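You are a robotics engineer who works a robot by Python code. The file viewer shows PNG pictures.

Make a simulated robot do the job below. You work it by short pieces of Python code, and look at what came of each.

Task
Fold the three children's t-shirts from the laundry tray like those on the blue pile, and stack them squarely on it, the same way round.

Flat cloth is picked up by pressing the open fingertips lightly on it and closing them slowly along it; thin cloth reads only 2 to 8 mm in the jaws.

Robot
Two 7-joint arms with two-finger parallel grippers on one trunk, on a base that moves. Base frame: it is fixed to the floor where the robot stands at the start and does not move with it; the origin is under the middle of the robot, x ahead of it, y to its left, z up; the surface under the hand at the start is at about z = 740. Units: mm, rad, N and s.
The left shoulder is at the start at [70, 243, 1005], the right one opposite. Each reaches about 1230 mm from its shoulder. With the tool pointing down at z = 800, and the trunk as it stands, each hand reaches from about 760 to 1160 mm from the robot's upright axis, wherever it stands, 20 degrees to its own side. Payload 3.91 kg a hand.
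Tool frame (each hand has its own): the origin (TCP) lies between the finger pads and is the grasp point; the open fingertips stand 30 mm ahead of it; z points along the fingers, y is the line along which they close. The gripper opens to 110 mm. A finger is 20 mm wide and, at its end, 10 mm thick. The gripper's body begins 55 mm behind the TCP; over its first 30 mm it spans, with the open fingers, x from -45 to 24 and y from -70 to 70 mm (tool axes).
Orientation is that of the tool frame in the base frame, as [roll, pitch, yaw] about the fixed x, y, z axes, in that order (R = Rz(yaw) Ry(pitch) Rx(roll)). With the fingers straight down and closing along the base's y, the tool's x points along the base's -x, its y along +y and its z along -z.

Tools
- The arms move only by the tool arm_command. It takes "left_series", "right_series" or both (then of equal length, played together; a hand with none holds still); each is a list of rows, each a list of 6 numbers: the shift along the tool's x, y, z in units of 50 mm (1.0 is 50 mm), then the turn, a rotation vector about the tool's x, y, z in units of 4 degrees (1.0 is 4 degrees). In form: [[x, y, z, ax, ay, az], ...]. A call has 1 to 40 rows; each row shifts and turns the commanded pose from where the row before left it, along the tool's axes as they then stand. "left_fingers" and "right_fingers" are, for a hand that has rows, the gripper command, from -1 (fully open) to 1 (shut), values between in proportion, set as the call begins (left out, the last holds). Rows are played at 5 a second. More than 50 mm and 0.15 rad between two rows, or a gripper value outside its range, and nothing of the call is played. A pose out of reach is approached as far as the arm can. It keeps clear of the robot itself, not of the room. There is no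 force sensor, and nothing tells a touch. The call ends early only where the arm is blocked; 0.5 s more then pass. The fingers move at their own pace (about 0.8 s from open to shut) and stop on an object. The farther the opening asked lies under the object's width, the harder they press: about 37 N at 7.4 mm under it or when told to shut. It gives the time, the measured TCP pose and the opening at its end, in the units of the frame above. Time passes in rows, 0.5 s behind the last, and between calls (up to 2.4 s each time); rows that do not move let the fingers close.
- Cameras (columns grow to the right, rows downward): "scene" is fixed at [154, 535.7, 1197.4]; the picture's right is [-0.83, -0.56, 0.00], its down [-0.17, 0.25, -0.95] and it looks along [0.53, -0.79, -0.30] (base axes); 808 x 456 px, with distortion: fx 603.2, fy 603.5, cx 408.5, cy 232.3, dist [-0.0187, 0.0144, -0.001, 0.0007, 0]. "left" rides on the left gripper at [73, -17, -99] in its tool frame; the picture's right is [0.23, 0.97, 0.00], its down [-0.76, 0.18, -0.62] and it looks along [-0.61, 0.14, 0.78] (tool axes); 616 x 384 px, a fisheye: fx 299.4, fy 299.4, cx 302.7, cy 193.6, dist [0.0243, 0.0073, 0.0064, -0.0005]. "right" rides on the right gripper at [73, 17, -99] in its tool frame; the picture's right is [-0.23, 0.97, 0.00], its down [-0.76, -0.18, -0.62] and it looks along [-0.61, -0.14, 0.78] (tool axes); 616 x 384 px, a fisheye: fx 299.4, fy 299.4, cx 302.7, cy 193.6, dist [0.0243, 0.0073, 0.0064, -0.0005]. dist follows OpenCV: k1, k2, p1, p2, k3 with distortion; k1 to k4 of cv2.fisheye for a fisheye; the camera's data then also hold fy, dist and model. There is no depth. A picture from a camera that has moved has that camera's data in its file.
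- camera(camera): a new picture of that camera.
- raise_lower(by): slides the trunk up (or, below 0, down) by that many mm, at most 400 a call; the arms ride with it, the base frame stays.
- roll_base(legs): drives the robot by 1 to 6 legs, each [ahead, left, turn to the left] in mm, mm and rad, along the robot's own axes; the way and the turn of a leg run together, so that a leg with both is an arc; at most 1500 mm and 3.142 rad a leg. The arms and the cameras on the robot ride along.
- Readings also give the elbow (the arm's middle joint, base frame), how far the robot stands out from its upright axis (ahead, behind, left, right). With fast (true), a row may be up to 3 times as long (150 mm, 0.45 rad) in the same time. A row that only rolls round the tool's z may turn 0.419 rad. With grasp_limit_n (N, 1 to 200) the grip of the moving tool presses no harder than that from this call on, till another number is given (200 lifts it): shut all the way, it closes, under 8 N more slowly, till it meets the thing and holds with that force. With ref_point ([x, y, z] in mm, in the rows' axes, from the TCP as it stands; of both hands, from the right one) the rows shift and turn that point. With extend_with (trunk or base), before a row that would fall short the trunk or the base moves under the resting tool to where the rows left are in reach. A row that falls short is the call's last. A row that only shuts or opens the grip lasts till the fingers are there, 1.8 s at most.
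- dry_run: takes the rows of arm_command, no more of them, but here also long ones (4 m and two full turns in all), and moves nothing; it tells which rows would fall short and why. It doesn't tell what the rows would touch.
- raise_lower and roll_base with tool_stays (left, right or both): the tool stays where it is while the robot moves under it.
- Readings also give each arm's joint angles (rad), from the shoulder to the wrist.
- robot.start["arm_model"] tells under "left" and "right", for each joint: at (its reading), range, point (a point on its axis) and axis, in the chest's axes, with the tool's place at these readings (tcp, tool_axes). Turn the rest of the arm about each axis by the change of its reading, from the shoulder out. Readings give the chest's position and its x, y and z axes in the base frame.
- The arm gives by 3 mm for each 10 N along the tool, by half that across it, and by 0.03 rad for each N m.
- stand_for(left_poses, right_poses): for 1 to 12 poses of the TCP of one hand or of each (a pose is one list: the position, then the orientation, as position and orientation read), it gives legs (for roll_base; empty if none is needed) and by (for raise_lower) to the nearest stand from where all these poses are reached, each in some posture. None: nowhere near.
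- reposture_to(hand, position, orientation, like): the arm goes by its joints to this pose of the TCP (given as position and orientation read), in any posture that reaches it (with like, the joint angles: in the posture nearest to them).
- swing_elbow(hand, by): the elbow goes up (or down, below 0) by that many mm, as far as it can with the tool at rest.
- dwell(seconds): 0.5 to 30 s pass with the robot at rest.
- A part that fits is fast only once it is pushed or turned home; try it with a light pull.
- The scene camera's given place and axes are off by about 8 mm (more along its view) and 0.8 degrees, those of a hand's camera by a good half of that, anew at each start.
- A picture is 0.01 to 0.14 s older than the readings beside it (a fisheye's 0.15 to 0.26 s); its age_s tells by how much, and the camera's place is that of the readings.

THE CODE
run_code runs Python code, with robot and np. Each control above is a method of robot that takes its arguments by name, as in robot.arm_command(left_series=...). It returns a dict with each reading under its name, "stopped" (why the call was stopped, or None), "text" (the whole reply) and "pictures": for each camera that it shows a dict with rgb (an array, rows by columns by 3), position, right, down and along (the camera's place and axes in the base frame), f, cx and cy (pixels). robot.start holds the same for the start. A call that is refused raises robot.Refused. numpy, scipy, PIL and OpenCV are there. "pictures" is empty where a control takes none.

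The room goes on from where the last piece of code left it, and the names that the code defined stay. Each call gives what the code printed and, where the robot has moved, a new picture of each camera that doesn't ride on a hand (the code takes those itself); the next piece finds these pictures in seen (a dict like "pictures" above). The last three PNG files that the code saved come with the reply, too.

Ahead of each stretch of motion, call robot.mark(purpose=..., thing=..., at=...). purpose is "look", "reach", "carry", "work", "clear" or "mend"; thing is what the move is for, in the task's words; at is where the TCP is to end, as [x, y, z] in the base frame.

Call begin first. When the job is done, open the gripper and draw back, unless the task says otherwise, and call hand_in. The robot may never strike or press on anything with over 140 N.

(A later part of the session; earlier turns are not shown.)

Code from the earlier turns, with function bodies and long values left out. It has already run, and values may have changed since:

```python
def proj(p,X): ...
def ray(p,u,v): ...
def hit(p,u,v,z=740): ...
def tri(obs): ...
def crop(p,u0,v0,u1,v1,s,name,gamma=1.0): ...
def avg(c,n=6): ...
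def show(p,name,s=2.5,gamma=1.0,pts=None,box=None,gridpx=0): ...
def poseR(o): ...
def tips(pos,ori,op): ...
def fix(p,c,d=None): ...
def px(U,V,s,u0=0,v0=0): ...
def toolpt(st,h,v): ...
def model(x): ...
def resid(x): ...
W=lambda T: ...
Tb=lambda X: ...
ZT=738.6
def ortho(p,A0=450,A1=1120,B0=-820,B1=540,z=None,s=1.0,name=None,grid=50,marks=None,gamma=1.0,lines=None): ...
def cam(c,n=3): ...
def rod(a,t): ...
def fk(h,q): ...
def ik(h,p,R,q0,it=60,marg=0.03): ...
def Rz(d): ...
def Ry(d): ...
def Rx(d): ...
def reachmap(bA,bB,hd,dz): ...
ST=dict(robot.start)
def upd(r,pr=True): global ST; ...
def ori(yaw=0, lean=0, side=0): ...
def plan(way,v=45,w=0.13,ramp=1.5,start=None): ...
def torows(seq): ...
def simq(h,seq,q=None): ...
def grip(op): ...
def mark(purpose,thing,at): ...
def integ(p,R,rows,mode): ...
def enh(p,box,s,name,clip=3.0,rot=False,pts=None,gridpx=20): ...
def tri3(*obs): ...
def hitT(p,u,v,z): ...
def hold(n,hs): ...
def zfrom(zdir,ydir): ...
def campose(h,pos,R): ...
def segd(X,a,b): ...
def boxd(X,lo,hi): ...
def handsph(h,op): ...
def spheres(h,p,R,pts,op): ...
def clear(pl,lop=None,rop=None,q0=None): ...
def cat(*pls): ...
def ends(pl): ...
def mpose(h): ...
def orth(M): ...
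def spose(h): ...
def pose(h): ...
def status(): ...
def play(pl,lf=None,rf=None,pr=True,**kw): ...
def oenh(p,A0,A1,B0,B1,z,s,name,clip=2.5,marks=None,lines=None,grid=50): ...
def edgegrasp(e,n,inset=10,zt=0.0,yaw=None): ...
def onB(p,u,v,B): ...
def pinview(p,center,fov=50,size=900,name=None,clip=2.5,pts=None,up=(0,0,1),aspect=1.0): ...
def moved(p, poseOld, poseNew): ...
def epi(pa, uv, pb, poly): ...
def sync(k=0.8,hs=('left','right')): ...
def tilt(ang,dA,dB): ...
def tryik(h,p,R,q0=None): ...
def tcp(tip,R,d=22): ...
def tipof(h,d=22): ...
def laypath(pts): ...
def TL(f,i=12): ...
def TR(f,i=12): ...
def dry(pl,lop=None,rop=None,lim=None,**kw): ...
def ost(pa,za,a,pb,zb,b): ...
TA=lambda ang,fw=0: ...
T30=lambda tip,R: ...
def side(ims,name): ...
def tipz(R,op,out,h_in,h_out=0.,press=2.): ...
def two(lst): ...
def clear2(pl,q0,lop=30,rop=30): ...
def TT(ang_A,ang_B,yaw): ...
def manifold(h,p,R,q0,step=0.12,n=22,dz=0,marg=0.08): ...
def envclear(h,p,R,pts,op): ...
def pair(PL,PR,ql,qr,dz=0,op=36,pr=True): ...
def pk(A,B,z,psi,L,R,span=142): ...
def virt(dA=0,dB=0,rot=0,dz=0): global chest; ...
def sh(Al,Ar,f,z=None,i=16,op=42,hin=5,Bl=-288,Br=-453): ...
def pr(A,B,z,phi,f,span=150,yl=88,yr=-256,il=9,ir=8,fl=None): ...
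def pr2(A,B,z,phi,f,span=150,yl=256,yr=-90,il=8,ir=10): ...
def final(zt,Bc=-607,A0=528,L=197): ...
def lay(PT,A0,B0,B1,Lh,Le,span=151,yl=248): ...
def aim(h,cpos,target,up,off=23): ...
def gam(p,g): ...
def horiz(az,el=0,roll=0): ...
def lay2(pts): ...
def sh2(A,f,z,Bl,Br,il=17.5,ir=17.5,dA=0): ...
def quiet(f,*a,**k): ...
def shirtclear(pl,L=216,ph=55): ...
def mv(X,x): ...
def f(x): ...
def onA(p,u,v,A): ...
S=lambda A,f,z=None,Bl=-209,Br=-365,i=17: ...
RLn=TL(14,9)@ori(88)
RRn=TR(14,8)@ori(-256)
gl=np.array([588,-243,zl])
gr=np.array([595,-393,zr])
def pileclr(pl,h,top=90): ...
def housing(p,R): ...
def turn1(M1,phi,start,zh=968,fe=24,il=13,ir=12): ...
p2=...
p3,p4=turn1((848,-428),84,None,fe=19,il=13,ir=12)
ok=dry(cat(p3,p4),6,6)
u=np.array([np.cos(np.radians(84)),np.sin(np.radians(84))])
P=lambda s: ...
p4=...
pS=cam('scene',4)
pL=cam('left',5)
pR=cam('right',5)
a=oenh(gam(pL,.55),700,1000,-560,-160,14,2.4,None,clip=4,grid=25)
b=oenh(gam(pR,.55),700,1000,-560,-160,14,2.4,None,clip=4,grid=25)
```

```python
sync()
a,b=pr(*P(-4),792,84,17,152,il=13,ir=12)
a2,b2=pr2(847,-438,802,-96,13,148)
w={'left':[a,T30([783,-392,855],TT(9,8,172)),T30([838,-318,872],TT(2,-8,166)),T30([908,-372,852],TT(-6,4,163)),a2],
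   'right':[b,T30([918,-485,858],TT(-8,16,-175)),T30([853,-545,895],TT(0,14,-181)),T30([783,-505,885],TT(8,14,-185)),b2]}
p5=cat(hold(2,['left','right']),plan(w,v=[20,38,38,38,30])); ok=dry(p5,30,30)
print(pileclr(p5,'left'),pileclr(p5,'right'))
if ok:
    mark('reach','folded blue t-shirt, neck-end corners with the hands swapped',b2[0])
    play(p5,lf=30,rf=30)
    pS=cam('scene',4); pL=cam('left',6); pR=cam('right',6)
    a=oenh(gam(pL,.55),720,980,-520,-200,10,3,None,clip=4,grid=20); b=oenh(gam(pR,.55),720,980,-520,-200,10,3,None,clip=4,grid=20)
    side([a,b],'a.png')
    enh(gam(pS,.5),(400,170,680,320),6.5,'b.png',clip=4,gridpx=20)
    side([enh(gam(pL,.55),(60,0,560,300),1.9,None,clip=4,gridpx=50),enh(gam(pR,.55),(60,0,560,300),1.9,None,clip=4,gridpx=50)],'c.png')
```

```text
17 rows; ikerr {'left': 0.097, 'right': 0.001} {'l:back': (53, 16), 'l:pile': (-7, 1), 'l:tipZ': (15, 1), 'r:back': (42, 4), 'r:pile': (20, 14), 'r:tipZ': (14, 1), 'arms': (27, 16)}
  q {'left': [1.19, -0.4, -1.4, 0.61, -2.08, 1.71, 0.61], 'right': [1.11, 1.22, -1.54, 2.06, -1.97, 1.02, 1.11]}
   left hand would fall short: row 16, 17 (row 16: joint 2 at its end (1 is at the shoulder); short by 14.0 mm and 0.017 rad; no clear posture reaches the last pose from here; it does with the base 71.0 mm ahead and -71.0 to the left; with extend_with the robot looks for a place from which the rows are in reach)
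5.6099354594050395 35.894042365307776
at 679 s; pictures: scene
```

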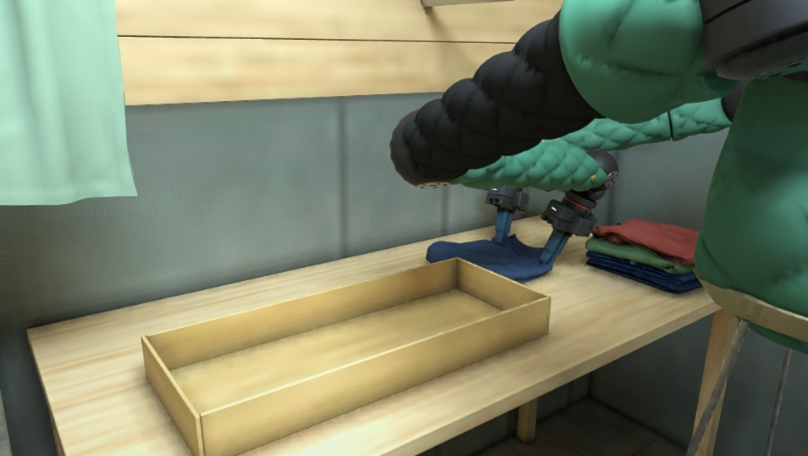

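```python
def pr3(A,B,z,phi,fl,fr,span=150,yl=256,yr=-90,il=8,ir=10):
    Z=Rz(phi); d=Z@np.array([0,span/2,0]); M=np.array([A,B,z],float)
    return T30(M+d,Z@TL(-fl,il)@ori(yl)),T30(M-d,Z@TR(-fr,ir)@ori(yr))
for fl,il,ir in [(13,0,16),(10,2,14),(10,0,16),(8,2,14),(8,0,16),(6,0,16),(10,-3,19),(12,-4,20)]:
    a2,b2=pr3(847,-438,802,-96,fl,12,148,il=il,ir=ir); a3,b3=pr3(847,-436,745,-96,fl,12,148,il=il,ir=ir)
    w={'left':[a,T30([783,-392,855],TT(9,8,172)),T30([838,-318,872],TT(2,-8,166)),T30([908,-372,852],TT(-3,2,163)),a2,a3],
       'right':[b,T30([918,-485,858],TT(-8,16,-175)),T30([853,-545,895],TT(0,14,-181)),T30([783,-505,885],TT(10,14,-185)),b2,b3]}
    pl=plan(w,v=[20,38,38,38,30,22]); ok,s=quiet(dry,pl,44,44)
    print(fl,il,ir,ok,round(pileclr(pl,'right')),s.replace('\n',' | ')[:520])
```

```text
13 0 16 False 5 18 rows; ikerr {'left': 0.022, 'right': 0.001} {'l:pile': (-6, 1), 'l:tipZ': (0, 18), 'r:back': (42, 2), 'r:pile': (-6, 18), 'r:tipZ': (0, 18), 'arms': (25, 18)} |   q {'left': [1.17, -0.4, -1.57, 0.65, -2.06, 1.54, 0.66], 'right': [1.03, 1.19, -1.58, 2.05, -2.2, 0.92, 1.23]} |    left hand would fall short: row 15, 16, 17 (row 15: joint 2 at its end (1 is at the shoulder); short by 6.0 mm and 0.0 rad; the last pose is in reach with the trunk moved by -250.0 mm; with extend_with the robot looks for a place from whi
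10 2 14 False 5 18 rows; ikerr {'left': 0.013, 'right': 0.001} {'l:pile': (-6, 1), 'l:tipZ': (1, 18), 'r:back': (42, 2), 'r:pile': (-6, 17), 'r:tipZ': (0, 18), 'arms': (23, 13)} |   q {'left': [1.18, -0.4, -1.57, 0.62, -2.0, 1.52, 0.63], 'right': [1.04, 1.19, -1.58, 2.03, -2.15, 0.94, 1.2]} |    left hand would fall short: row 16, 17 (row 16: joint 2 at its end (1 is at the shoulder); short by 12.0 mm and 0.0 rad; the last pose is in reach with the trunk moved by -250.0 mm; with extend_with the robot looks for a place from which t
10 0 16 False 5 18 rows; ikerr {'left': 0.001, 'right': 0.001} {'l:pile': (-6, 1), 'l:tipZ': (1, 18), 'r:back': (42, 2), 'r:pile': (-6, 18), 'r:tipZ': (0, 18), 'arms': (25, 13)} |   q {'left': [1.2, -0.4, -1.63, 0.64, -1.96, 1.48, 0.65], 'right': [1.03, 1.19, -1.58, 2.05, -2.2, 0.92, 1.23]} |    left hand would fall short: row 17 (row 17: joint 2 at its end (1 is at the shoulder); short by 8.0 mm and 0.0 rad; the last pose is in reach with the trunk moved by -250.0 mm; with extend_with the robot looks for a place from which the ro
8 2 14 False 5 18 rows; ikerr {'left': 0.001, 'right': 0.001} {'l:pile': (-6, 1), 'l:tipZ': (2, 18), 'r:back': (42, 2), 'r:pile': (-6, 17), 'r:tipZ': (0, 18), 'arms': (23, 13)} |   q {'left': [1.2, -0.4, -1.6, 0.62, -1.93, 1.48, 0.62], 'right': [1.04, 1.19, -1.58, 2.03, -2.15, 0.94, 1.2]} |    left hand would fall short: row 17 (row 17: joint 2 at its end (1 is at the shoulder); short by 7.0 mm and 0.0 rad; the last pose is in reach with the trunk moved by -200.0 mm; with extend_with the robot looks for a place from which the row
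8 0 16 True 5 18 rows; ikerr {'left': 0.001, 'right': 0.001} {'l:pile': (-6, 1), 'l:tipZ': (2, 18), 'r:back': (42, 2), 'r:pile': (-6, 18), 'r:tipZ': (0, 18), 'arms': (25, 13)} |   q {'left': [1.2, -0.38, -1.61, 0.67, -1.95, 1.47, 0.66], 'right': [1.03, 1.19, -1.58, 2.05, -2.2, 0.92, 1.23]} |    every row is in reach | 
6 0 16 True 5 18 rows; ikerr {'left': 0.001, 'right': 0.001} {'l:pile': (-6, 1), 'l:tipZ': (3, 18), 'r:back': (42, 2), 'r:pile': (-6, 18), 'r:tipZ': (0, 18), 'arms': (24, 14)} |   q {'left': [1.19, -0.36, -1.6, 0.7, -1.95, 1.45, 0.66], 'right': [1.03, 1.19, -1.58, 2.05, -2.2, 0.92, 1.23]} |    every row is in reach | 
10 -3 19 True 4 18 rows; ikerr {'left': 0.001, 'right': 0.001} {'l:pile': (-6, 1), 'l:tipZ': (1, 18), 'r:back': (42, 2), 'r:pile': (-6, 18), 'r:tipZ': (-1, 18), 'arms': (28, 13)} |   q {'left': [1.2, -0.37, -1.64, 0.71, -1.99, 1.46, 0.7], 'right': [1.02, 1.2, -1.58, 2.06, -2.29, 0.91, 1.28]} |    every row is in reach | 
12 -4 20 True 4 18 rows; ikerr {'left': 0.001, 'right': 0.001} {'l:pile': (-6, 1), 'l:tipZ': (0, 18), 'r:back': (42, 2), 'r:pile': (-6, 18), 'r:tipZ': (-1, 18), 'r:bodyZ': (59, 18), 'arms': (25, 18)} |   q {'left': [1.21, -0.38, -1.66, 0.7, -2.01, 1.47, 0.71], 'right': [1.02, 1.2, -1.58, 2.07, -2.32, 0.9, 1.3]} |    every row is in reach |
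at 679 s; pictures: scene
```

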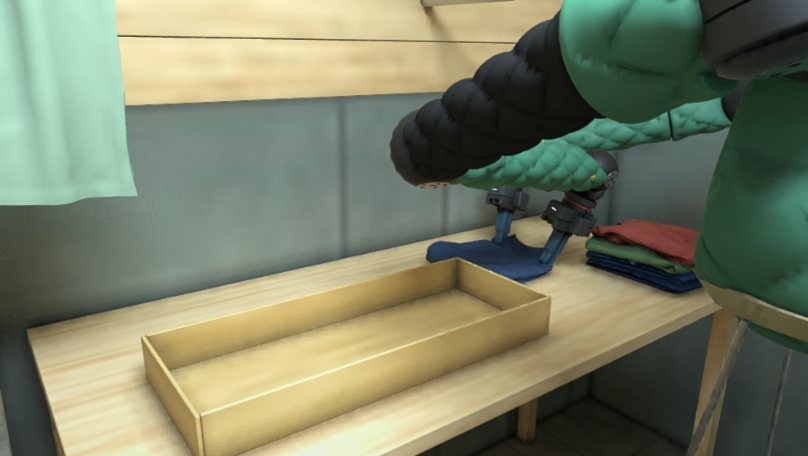

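```python
a2,b2=pr3(847,-436,800,-96,10,12,148,il=-3,ir=18)
w={'left':[a,T30([783,-392,855],TT(9,8,172)),T30([838,-318,872],TT(2,-8,166)),T30([905,-368,850],TT(0,2,163)),a2],
   'right':[b,T30([918,-485,858],TT(-8,16,-175)),T30([853,-545,895],TT(0,14,-181)),T30([783,-505,885],TT(11,14,-185)),b2]}
p5=cat(hold(2,['left','right']),plan(w,v=[20,38,38,38,30])); ok=dry(p5,30,30)
if ok:
    mark('reach','folded blue t-shirt, neck-end corners with the hands swapped',b2[0])
    play(p5,lf=30,rf=30)
    pS=cam('scene',4); pL=cam('left',6); pR=cam('right',6)
    a_=oenh(gam(pL,.55),720,1000,-520,-200,10,3,None,clip=4,grid=20); b_=oenh(gam(pR,.55),720,1000,-520,-200,10,3,None,clip=4,grid=20)
    side([a_,b_],'a.png')
    enh(gam(pS,.5),(400,170,680,320),6.5,'b.png',clip=4,gridpx=20)
    side([enh(gam(pL,.55),(60,0,560,300),1.9,None,clip=4,gridpx=50),enh(gam(pR,.55),(60,0,560,300),1.9,None,clip=4,gridpx=50)],'c.png')
```

```text
17 rows; ikerr {'left': 0.001, 'right': 0.001} {'l:pile': (-7, 1), 'l:tipZ': (15, 1), 'r:back': (42, 4), 'r:pile': (19, 17), 'r:tipZ': (14, 1), 'arms': (26, 16)}
  q {'left': [1.26, -0.34, -1.61, 0.8, -1.98, 1.53, 0.74], 'right': [1.08, 1.23, -1.55, 2.12, -2.19, 0.98, 1.24]}
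   every row is in reach
t 683.7 stopped None
  left [ 920.8 -448.9  832.5] dev [ 2.3 -0.2  3. ] [0.  0.2 0.2] open 29.8 elbow [ 640.  -53. 1105.] q [ 1.27 -0.33 -1.6   0.83 -1.97  1.54  0.76]
  right [ 765.1 -431.5  829.4] dev [1.5 1.9 1.5] [ 0.2  0.1 -0.1] open 29.7 elbow [ 423. -853. 1160.] q [ 1.1   1.24 -1.55  2.14 -2.19  0.99  1.25]
at 684 s; pictures: scene, a.png, b.png, c.png
```

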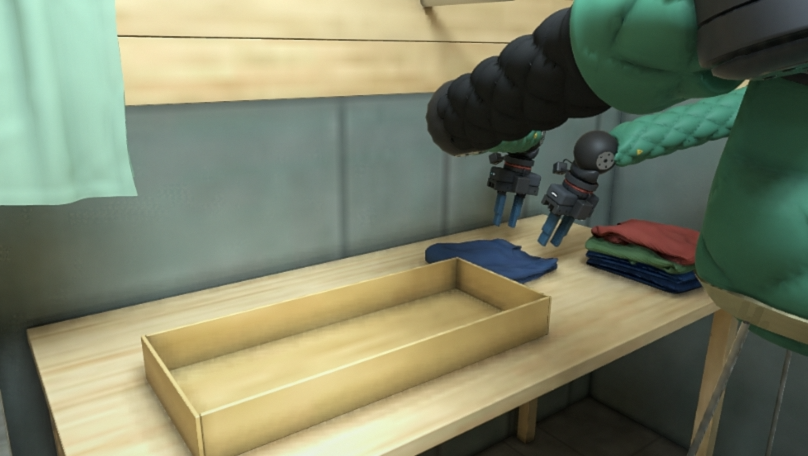

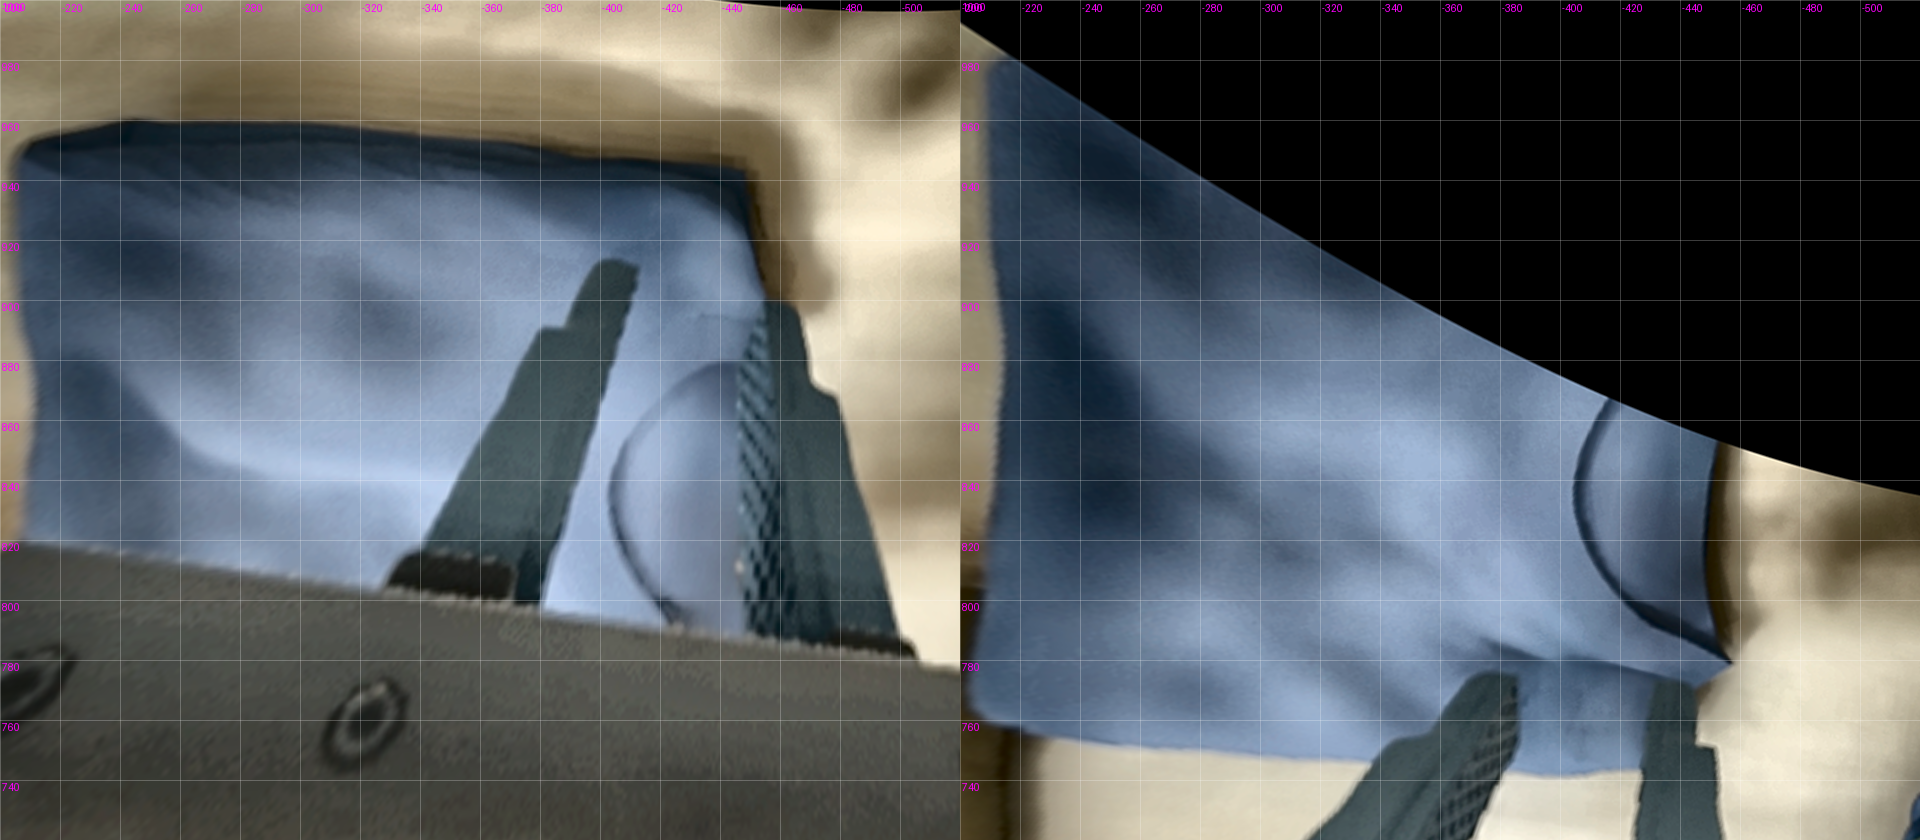

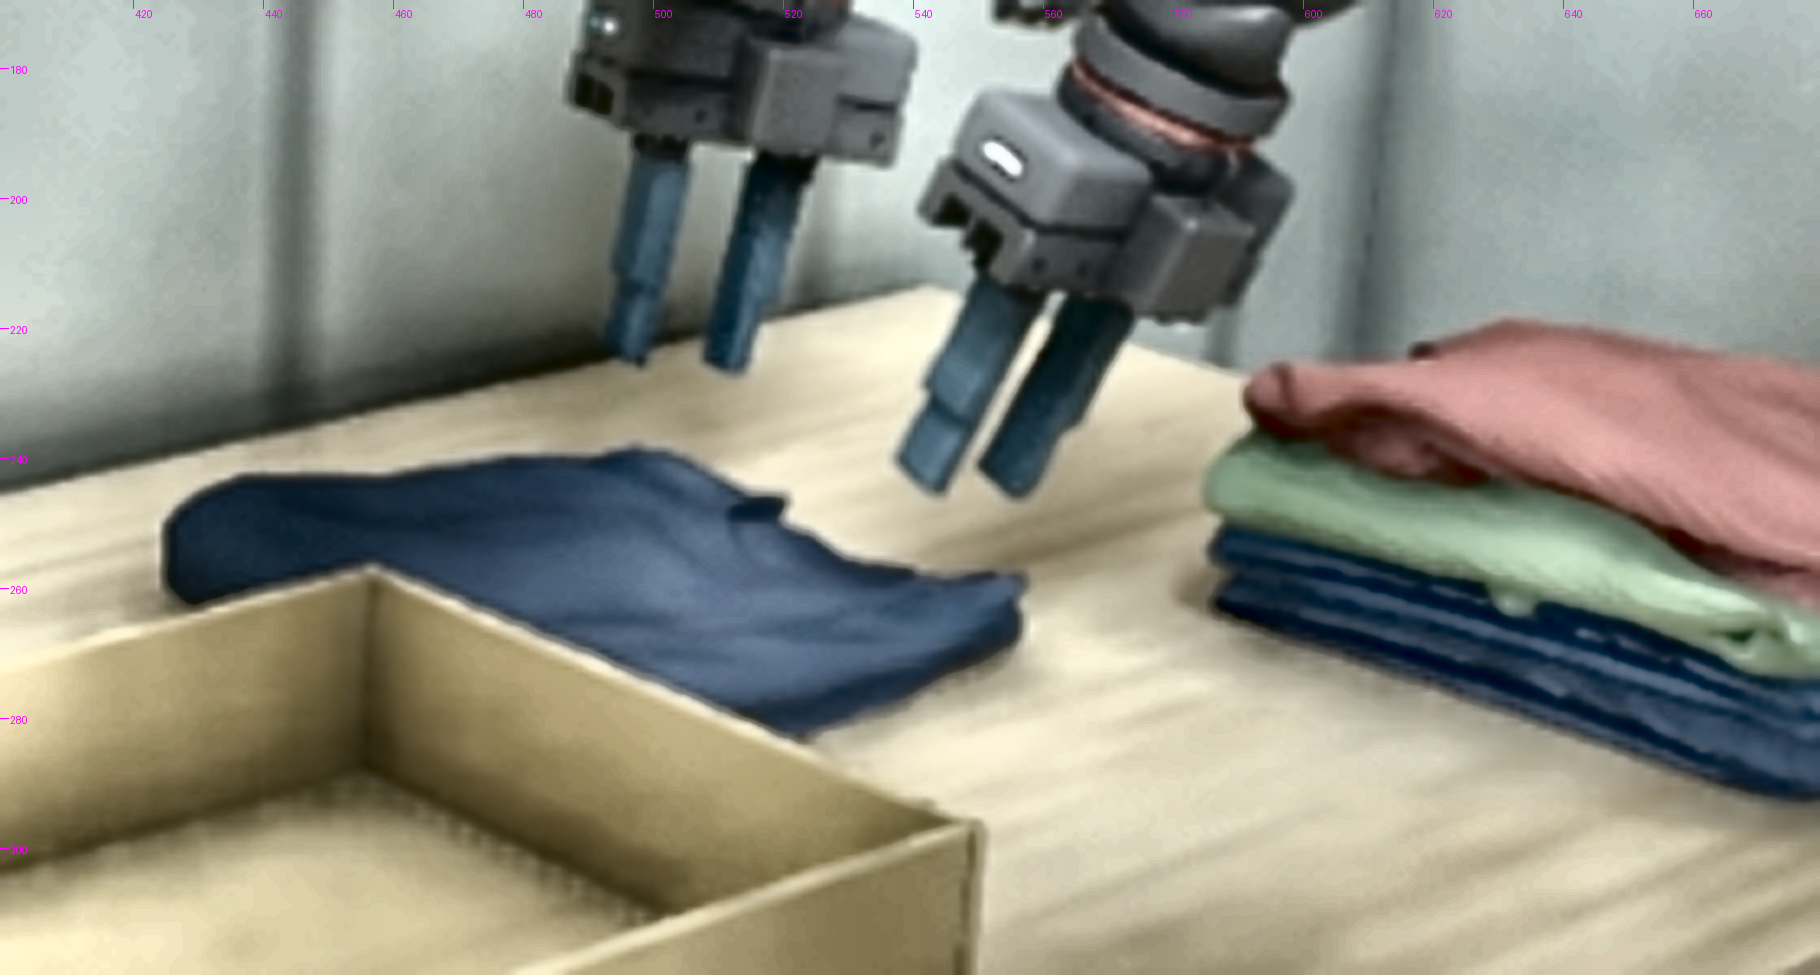

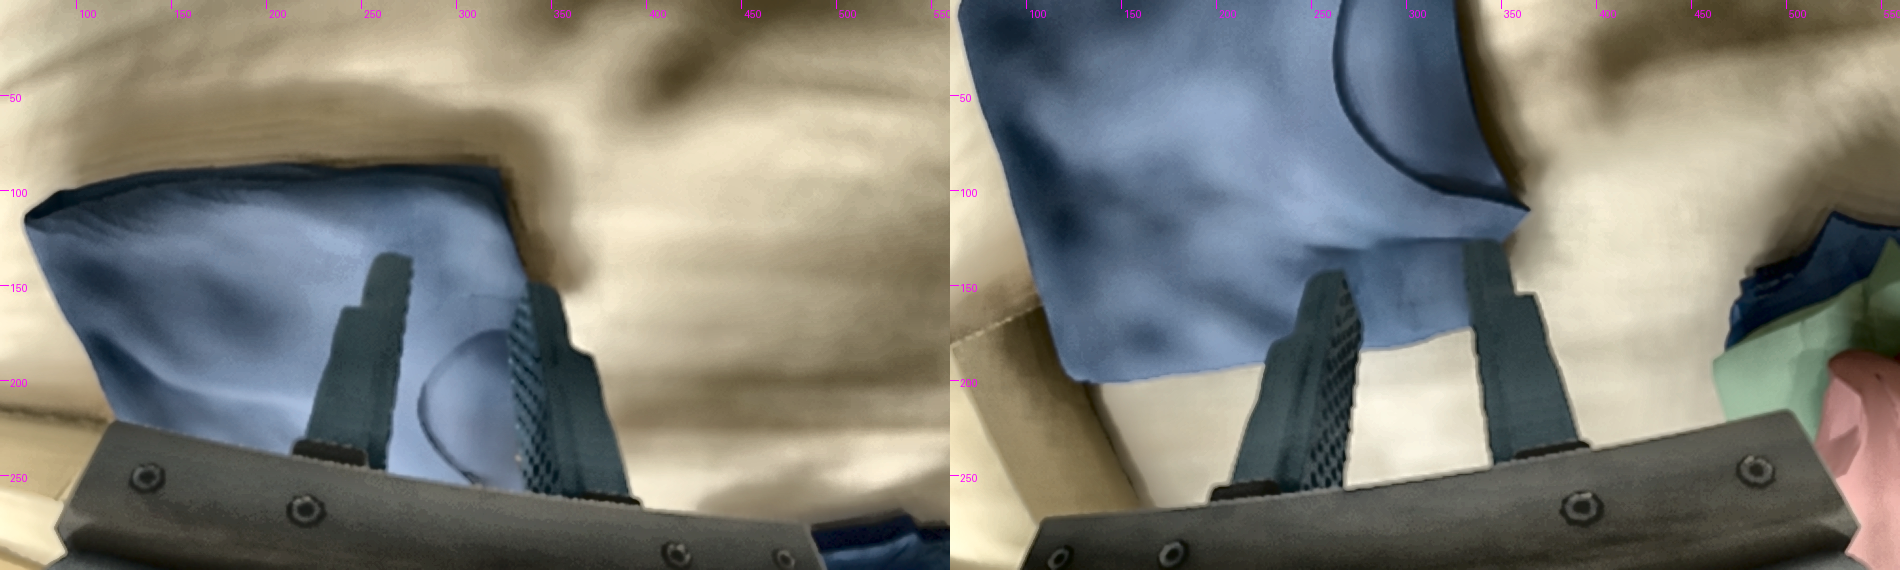

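```python
sync()
a3,b3=pr3(844,-437,745,-95,10,11,154,il=-3,ir=17); RLn,RRn=a3[1],b3[1]
gl=np.array([921,-441,tipz(RLn,46,(0,-1),11)+.5]); gr=np.array([767,-433,tipz(RRn,46,(0,-1),11)+.5]); print(gl[2]-ZT,gr[2]-ZT)
p7=plan({'left':[T30(gl+[0,-2,27],RLn),T30(gl,RLn)],'right':[T30(gr+[-2,-2,27],RRn),T30(gr,RRn)]},v=[22,15]); ok=dry(p7,46,46); print(pileclr(p7,'right'))
if ok:
    mark('reach','folded blue t-shirt, neck-end corners',T30(gr,RRn)[0])
    play(p7,lf=46,rf=46)
    pS=cam('scene',4); pL=cam('left',5); pR=cam('right',5)
    enh(gam(pS,.5),(400,170,680,320),6.5,'b.png',clip=4,gridpx=20)
    side([enh(gam(pL,.55),(120,0,520,280),2.4,None,clip=4,gridpx=50),enh(gam(pR,.55),(150,0,550,280),2.4,None,clip=4,gridpx=50)],'c.png')
```

```text
5.413575117572009 7.790774843077543
5 rows; ikerr {'left': 0.001, 'right': 0.001} {'l:tipZ': (0, 5), 'r:pile': (-10, 4), 'r:tipZ': (0, 5), 'arms': (30, 1)}
  q {'left': [1.2, -0.37, -1.64, 0.71, -2.0, 1.47, 0.72], 'right': [1.04, 1.2, -1.59, 2.07, -2.23, 0.93, 1.23]}
   every row is in reach
1.193138210281298
t 685.3 stopped None
  left [ 919.4 -446.9  774.9] dev [ 0.4 -0.8  1.4] [-0.   0.3 -0.2] open 45.4 elbow [ 627.  -68. 1080.] q [ 1.22 -0.35 -1.64  0.75 -1.99  1.48  0.74]
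  right [ 755.5 -438.4  776.6] dev [-2.3 -0.5  2.1] [-0.1  0.  -0. ] open 45.8 elbow [ 426. -849. 1146.] q [ 1.06  1.22 -1.61  2.09 -2.24  0.94  1.25]
at 685 s; pictures: scene, b.png, c.png
```

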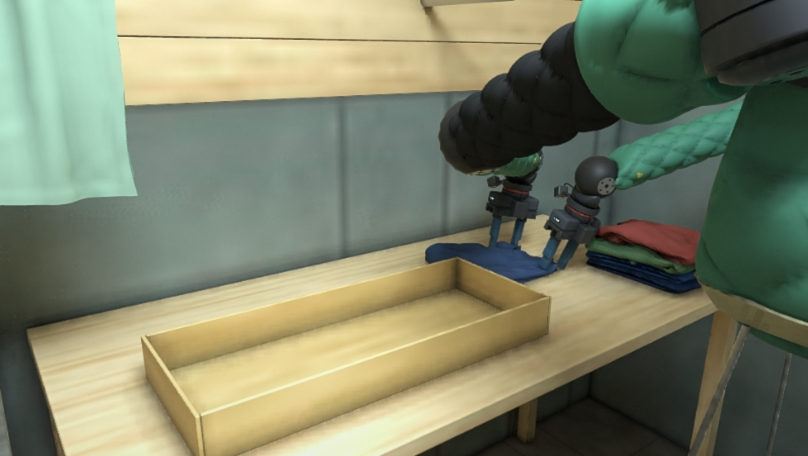

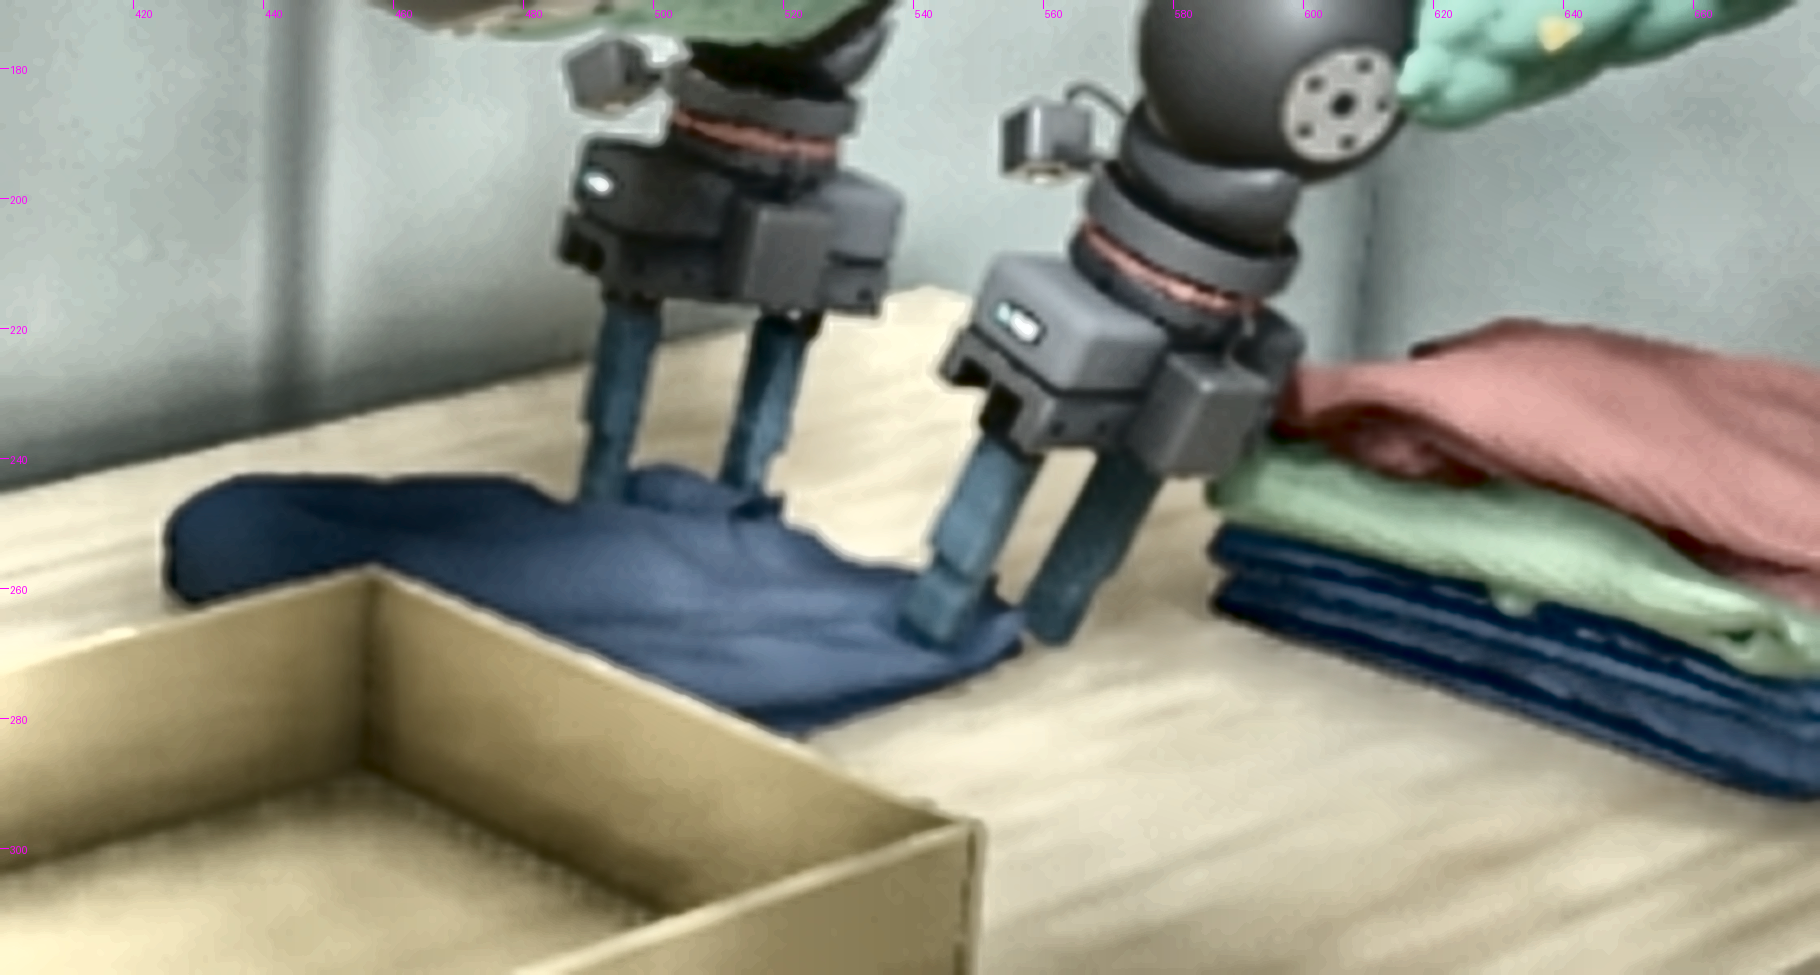

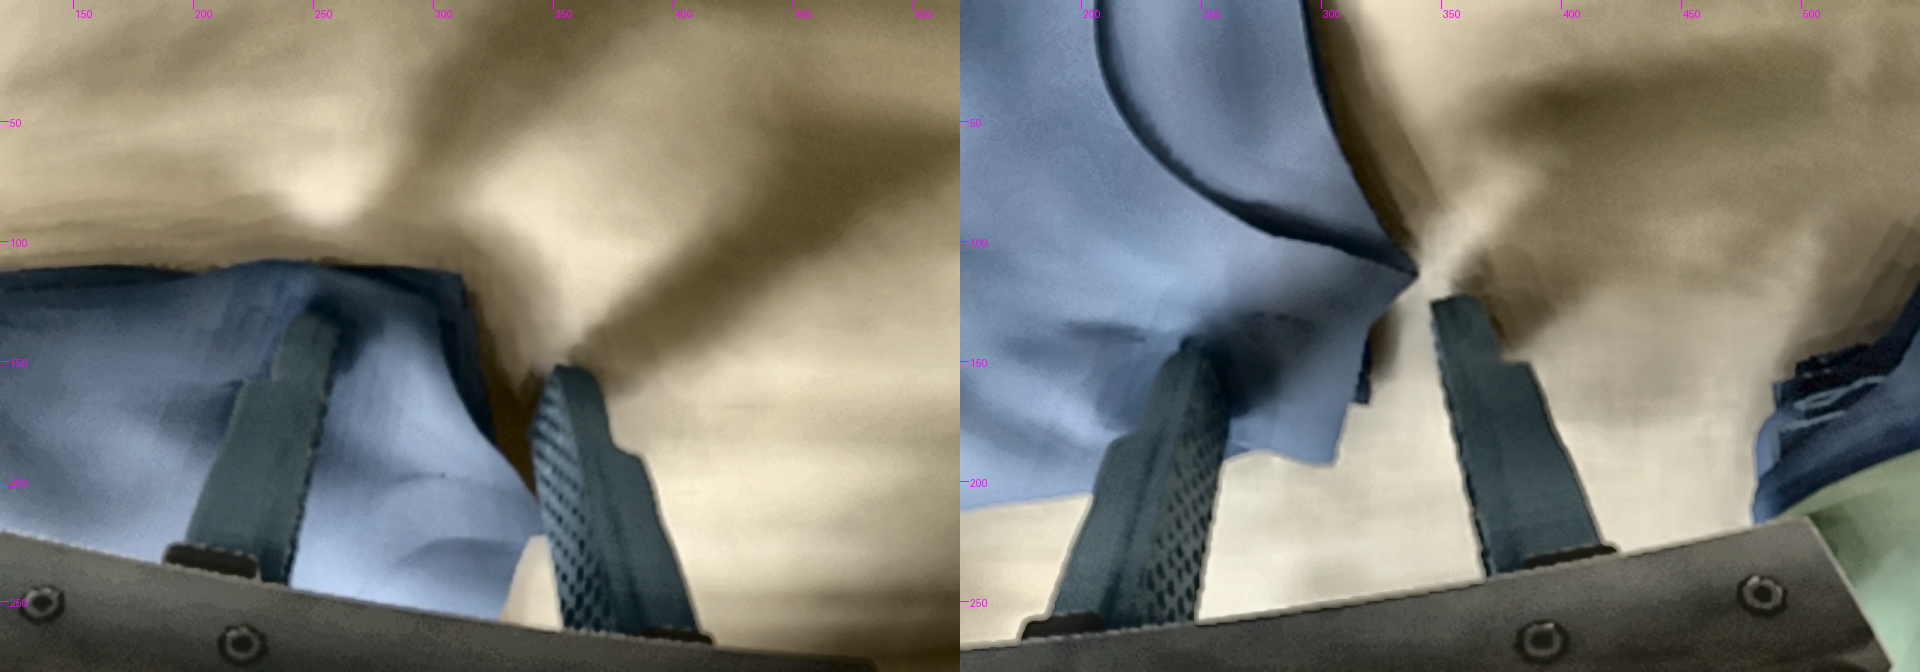

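```python
mark('carry','folded blue t-shirt, onto the blue pile',T30([730,-612,845],ori(0))[0])
play(hold(2,['left','right']),lf=0,rf=0)
p2=plan(two([pr3(844,-434,772,-95,10,11,154,il=-3,ir=17),pr3(842,-412,827,-94,8,8,153,il=-1,ir=16)]),v=[20,30]); ok=dry(p2,8,8)
if ok and min(ST['left_opening'],ST['right_opening'])>3:
    play(p2)
    pS=cam('scene',4); pL=cam('left',4); pR=cam('right',4)
    enh(gam(pS,.5),(400,170,680,320),6.5,'b.png',clip=4,gridpx=20)
    side([enh(gam(pL,.55),(120,0,520,280),2.4,None,clip=4,gridpx=50),enh(gam(pR,.55),(150,0,550,280),2.4,None,clip=4,gridpx=50)],'c.png')
sync()
PT=ZT+78
hang=pr2(530,-616,PT+240,0,0,153,yl=250,il=11,ir=14)
res=[]
for P1,P2,P3,P4 in [((812,-365,925,-85),(730,-350,975,-46),(645,-400,1035,-15),(578,-530,1060,-4)),((805,-365,925,-84),(715,-350,978,-44),(635,-400,1038,-14),(572,-530,1060,-4)),((812,-365,925,-85),(735,-355,972,-46),(660,-405,1030,-14),(590,-535,1060,-3))]:
    pl=plan(two([pr2(*P1,4,153,il=2,ir=15),pr2(*P2,0,153,il=6,ir=14),pr2(*P3,0,153,il=8,yl=254,ir=14),pr2(*P4,0,153,yl=252,il=10,ir=14),hang]),v=[32,32,32,30,24],w=.11)
    ok,s=quiet(dry,pl,6,6); sc=shirtclear(pl,L=218,ph=85); print(P2,ok,round(sc),s.replace('\n',' | ')[:600]); res.append((ok and sc>5,pl))
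```

```text
t 686.5 stopped None
  left [ 919.7 -448.5  776.9] dev [ 0.7 -2.4  3.4] [ 0.7 -0.1 -0.3] open 5.5 elbow [ 625.  -71. 1082.] q [ 1.22 -0.36 -1.64  0.75 -2.    1.48  0.74]
  right [ 756.9 -438.8  776.8] dev [-0.9 -0.9  2.3] [ 0.   0.2 -0.1] open 4.1 elbow [ 429. -847. 1144.] q [ 1.06  1.22 -1.6   2.09 -2.23  0.94  1.24]
5 rows; ikerr {'left': 0.001, 'right': 0.001} {'l:tipZ': (12, 1), 'r:pile': (-8, 1), 'r:tipZ': (12, 1), 'arms': (29, 3)}
  q {'left': [1.28, -0.26, -1.57, 0.91, -1.93, 1.57, 0.78], 'right': [1.16, 1.19, -1.57, 2.16, -2.13, 1.12, 1.24]}
   every row is in reach
t 688.1 stopped None
  left [ 919.3 -424.6  856.7] dev [ 1.8 -3.1 -0. ] [ 0.3  0.1 -0. ] open 4.8 elbow [ 653.  -17. 1112.] q [ 1.3  -0.26 -1.57  0.94 -1.92  1.58  0.8 ]
  right [ 756.8 -410.3  857.2] dev [-0.4 -0.1  1.7] [0.  0.1 0.1] open 4.1 elbow [ 444. -842. 1166.] q [ 1.18  1.21 -1.57  2.18 -2.13  1.12  1.25]
(730, -350, 975, -46) False 2 26 rows; ikerr {'left': 0.001, 'right': 0.001} {'l:rail': (18, 13), 'r:rwall': (114, 19), 'arms': (35, 1)} |   q {'left': [1.02, -0.36, -1.21, 1.78, -2.09, 1.98, 3.0], 'right': [1.48, 1.99, -1.46, 2.29, -1.3, 1.48, -1.19]} |    every row is in reach |    TOO CLOSE {'l:rail': 18} | 
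(715, -350, 978, -44) False 3 26 rows; ikerr {'left': 0.001, 'right': 0.0} {'l:rail': (23, 13), 'r:rwall': (114, 19), 'arms': (35, 1)} |   q {'left': [1.02, -0.36, -1.21, 1.78, -2.09, 1.98, 3.0], 'right': [1.48, 1.99, -1.46, 2.29, -1.3, 1.48, -1.19]} |    every row is in reach |    TOO CLOSE {'l:rail': 23} | 
(735, -355, 972, -46) False 0 27 rows; ikerr {'left': 0.0, 'right': 0.001} {'l:rail': (19, 14), 'r:rwall': (114, 20), 'arms': (35, 1)} |   q {'left': [1.02, -0.36, -1.21, 1.78, -2.09, 1.98, 3.0], 'right': [1.48, 1.99, -1.46, 2.29, -1.3, 1.48, -1.19]} |    every row is in reach |    TOO CLOSE {'l:rail': 19} |
at 688 s; pictures: scene, b.png, c.png
```

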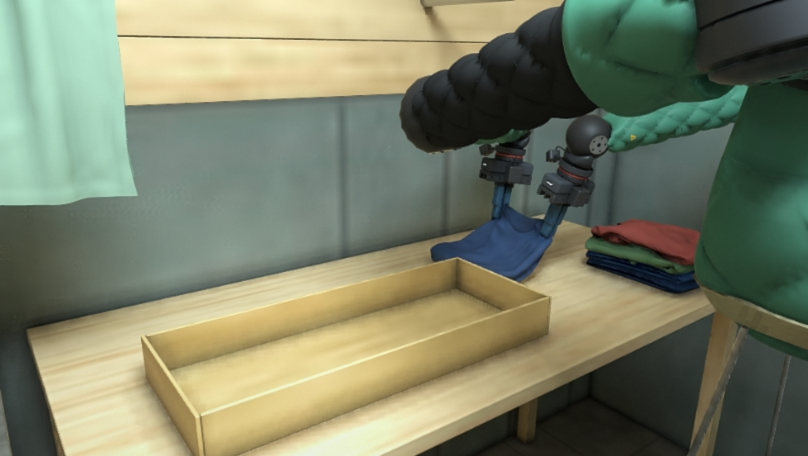

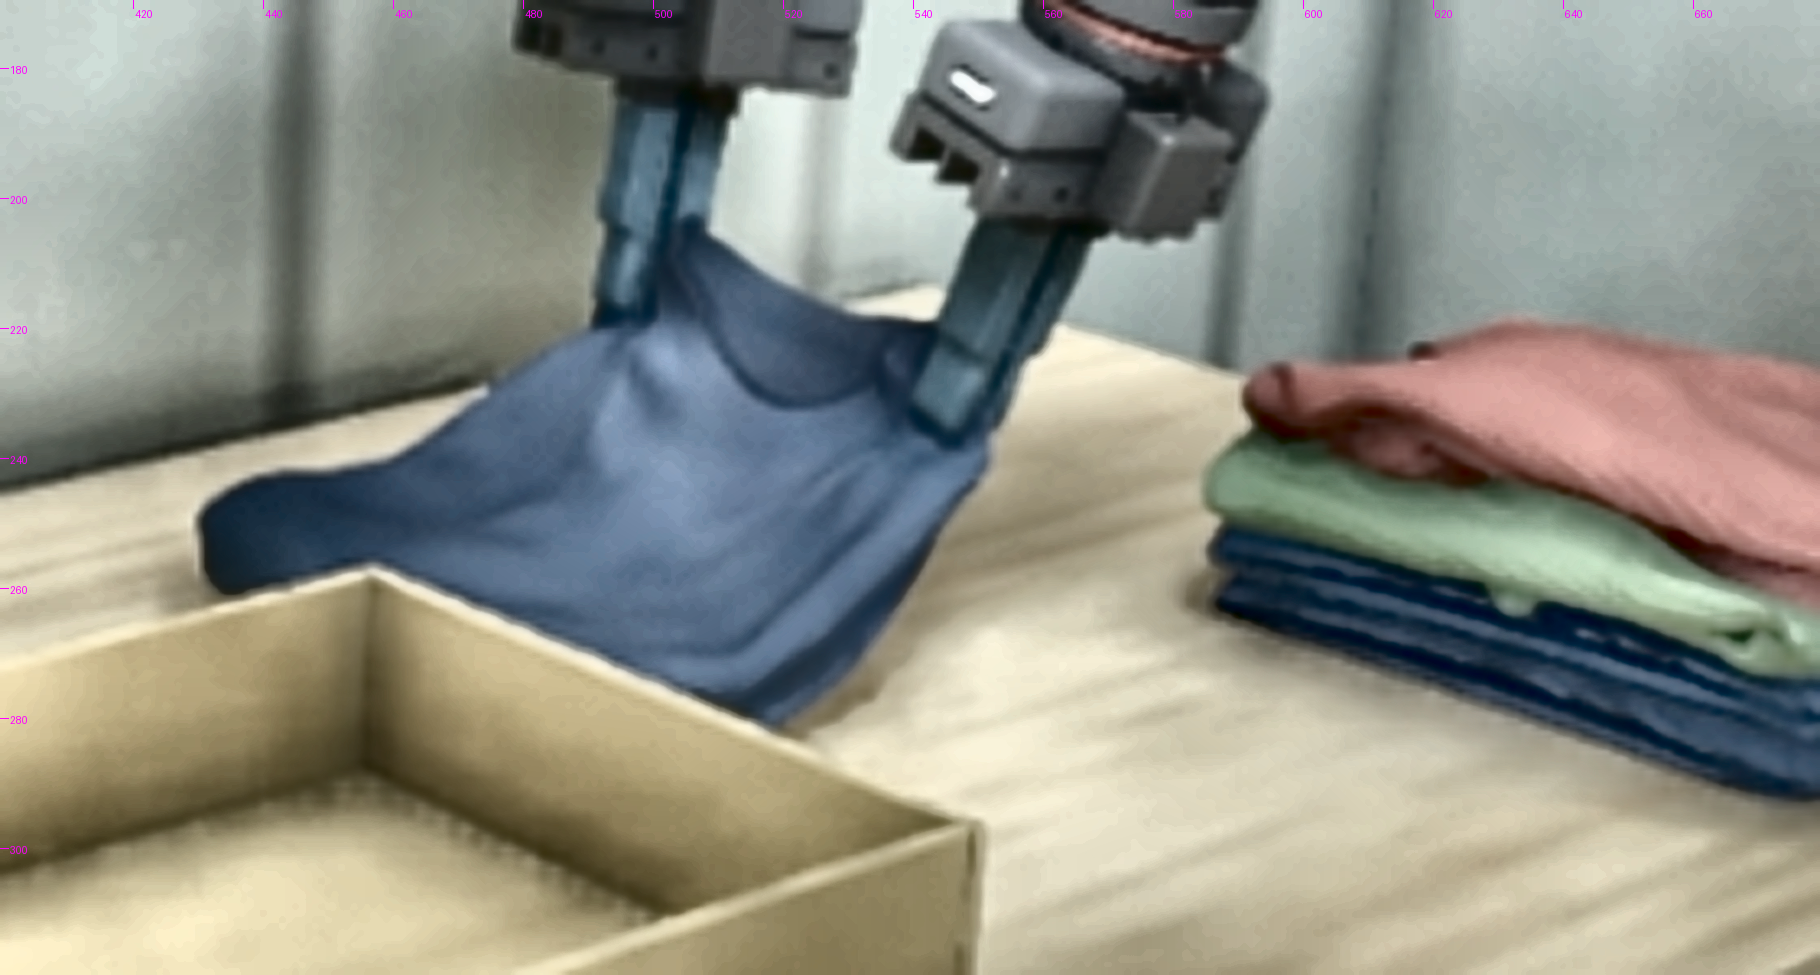

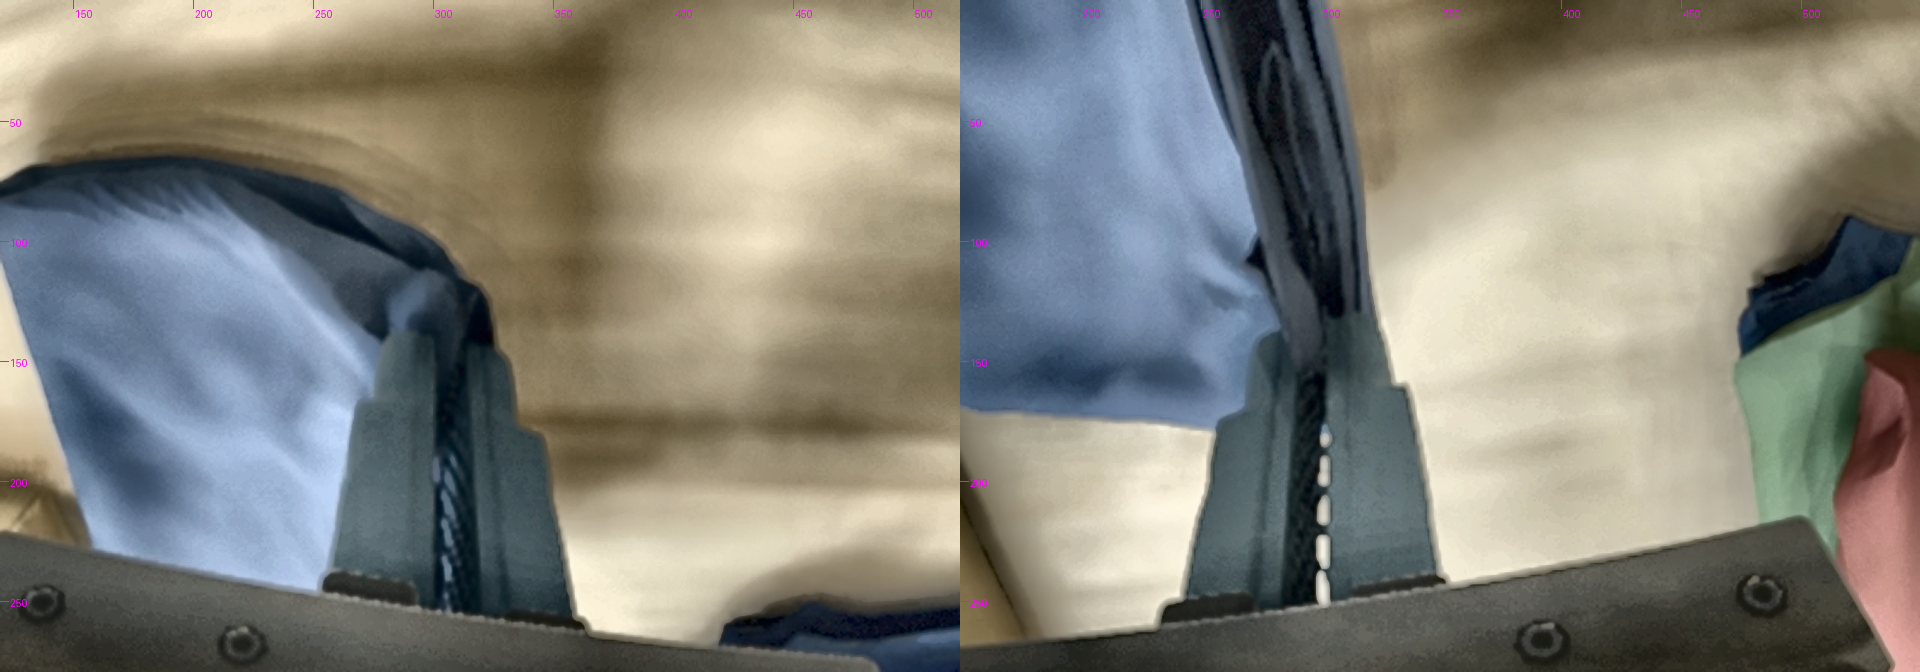

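```python
res=[]
hang=pr2(530,-616,PT+242,0,0,153,yl=250,il=11,ir=14)
for P1,P2,P3,P4,P5 in [((805,-365,922,-84),(710,-350,962,-44),(635,-365,1005,-16),(600,-420,1056,-7),(560,-540,1068,-2)),
                       ((800,-365,922,-84),(700,-350,964,-42),(630,-360,1005,-12),(602,-415,1058,-4),(562,-540,1068,-1)),
                       ((805,-365,922,-84),(715,-350,960,-42),(645,-360,995,-12),(612,-412,1056,-4),(568,-540,1068,-1))]:
    pl=plan(two([pr2(*P1,4,153,il=2,ir=15),pr2(*P2,0,153,il=5,ir=14),pr2(*P3,0,153,il=7,yl=255,ir=14),pr2(*P4,0,153,il=8,yl=254,ir=14),pr2(*P5,0,153,yl=252,il=10,ir=14),hang]),v=[32,32,32,30,28,22],w=.11)
    ok,s=quiet(dry,pl,6,6); sc=shirtclear(pl,L=218,ph=85); print(P2,ok,round(sc),s.replace('\n',' | ')[:600]); res.append((ok and sc>8,pl))
pl9=plan(two([pr2(543,-610,PT+205,0,2,153,yl=248,il=12,ir=14),pr2(593,-610,PT+160,0,10,153,yl=248,il=12,ir=14),pr2(661,-610,PT+98,0,20,154,yl=250,il=12,ir=14),pr2(720,-610,PT+46,0,29,155,yl=252,il=12,ir=14),pr2(738,-610,PT+26,0,34,155,yl=252,il=12,ir=14)]),v=[18,28,28,24,16],start=ends(res[0][1]))
print(quiet(dry,cat(res[0][1],pl9),6,6))
```

```text
(710, -350, 962, -44) True 5 28 rows; ikerr {'left': 0.001, 'right': 0.0} {'l:rail': (44, 12), 'r:rwall': (114, 21), 'arms': (35, 6)} |   q {'left': [1.03, -0.36, -1.21, 1.78, -2.09, 1.98, 3.0], 'right': [1.49, 1.99, -1.46, 2.29, -1.3, 1.48, -1.18]} |    every row is in reach | 
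(700, -350, 964, -42) True 10 29 rows; ikerr {'left': 0.005, 'right': 0.0} {'l:rail': (46, 12), 'r:rwall': (114, 22), 'arms': (35, 6)} |   q {'left': [1.02, -0.36, -1.21, 1.78, -2.09, 1.98, 3.0], 'right': [1.49, 1.99, -1.46, 2.29, -1.3, 1.48, -1.18]} |    every row is in reach | 
(715, -350, 960, -42) True 9 29 rows; ikerr {'left': 0.001, 'right': 0.0} {'l:rail': (46, 12), 'r:rwall': (114, 22), 'arms': (34, 6)} |   q {'left': [1.03, -0.36, -1.21, 1.78, -2.09, 1.98, 3.0], 'right': [1.49, 1.99, -1.46, 2.29, -1.3, 1.48, -1.18]} |    every row is in reach | 
(True, "44 rows; ikerr {'left': 0.001, 'right': 0.0} {'l:rail': (44, 12), 'l:pile': (-2, 44), 'r:rwall': (109, 35), 'r:pile': (-2, 44), 'arms': (35, 6)}\n  q {'left': [0.94, -0.36, -1.08, 0.97, -1.83, 1.82, 2.4], 'right': [1.3, 1.3, -1.67, 1.56, -1.22, 1.69, -1.25]}\n   every row is in reach\n")
at 688 s; pictures: scene
```

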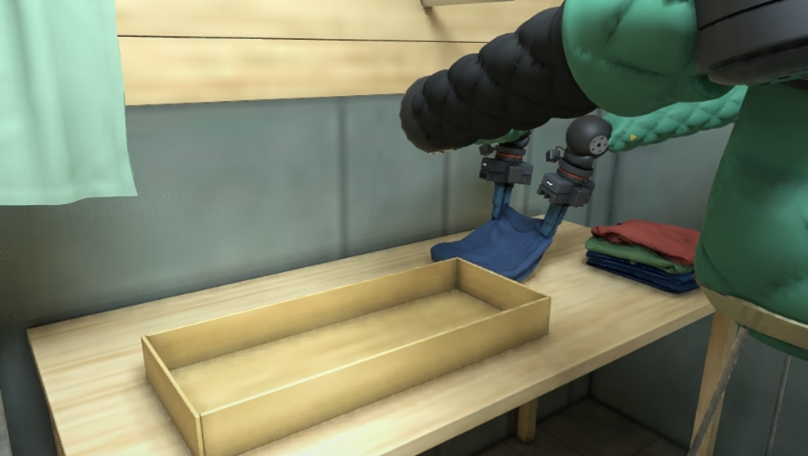

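```python
play(res[2][1])
robot.dwell(seconds=0.8)
pS=cam('scene',3); pL=cam('left',3); pR=cam('right',3)
enh(gam(pS,.6),(540,60,780,320),4,'b.png',clip=3,gridpx=20)
side([enh(gam(pL,.6),(0,0,616,300),1.6,None,clip=3,gridpx=50),enh(gam(pR,.6),(0,0,616,300),1.6,None,clip=3,gridpx=50)],'c.png')
```

```text
t 694.7 stopped None
  left [ 529.5 -533.5 1086.7] dev [-0.5  0.3 -1.3] [-0.  -0.1 -0. ] open 4.7 elbow [ 599.  -68. 1020.] q [ 1.05 -0.35 -1.22  1.8  -2.07  1.96  3.02]
  right [ 528.6 -701.9 1087.6] dev [-1.4 -2.2 -0.1] [ 0.3  0.1 -0.1] open 3.9 elbow [  48. -896. 1282.] q [ 1.46  2.   -1.44  2.3  -1.29  1.47 -1.19]
at 696 s; pictures: scene, b.png, c.png
```

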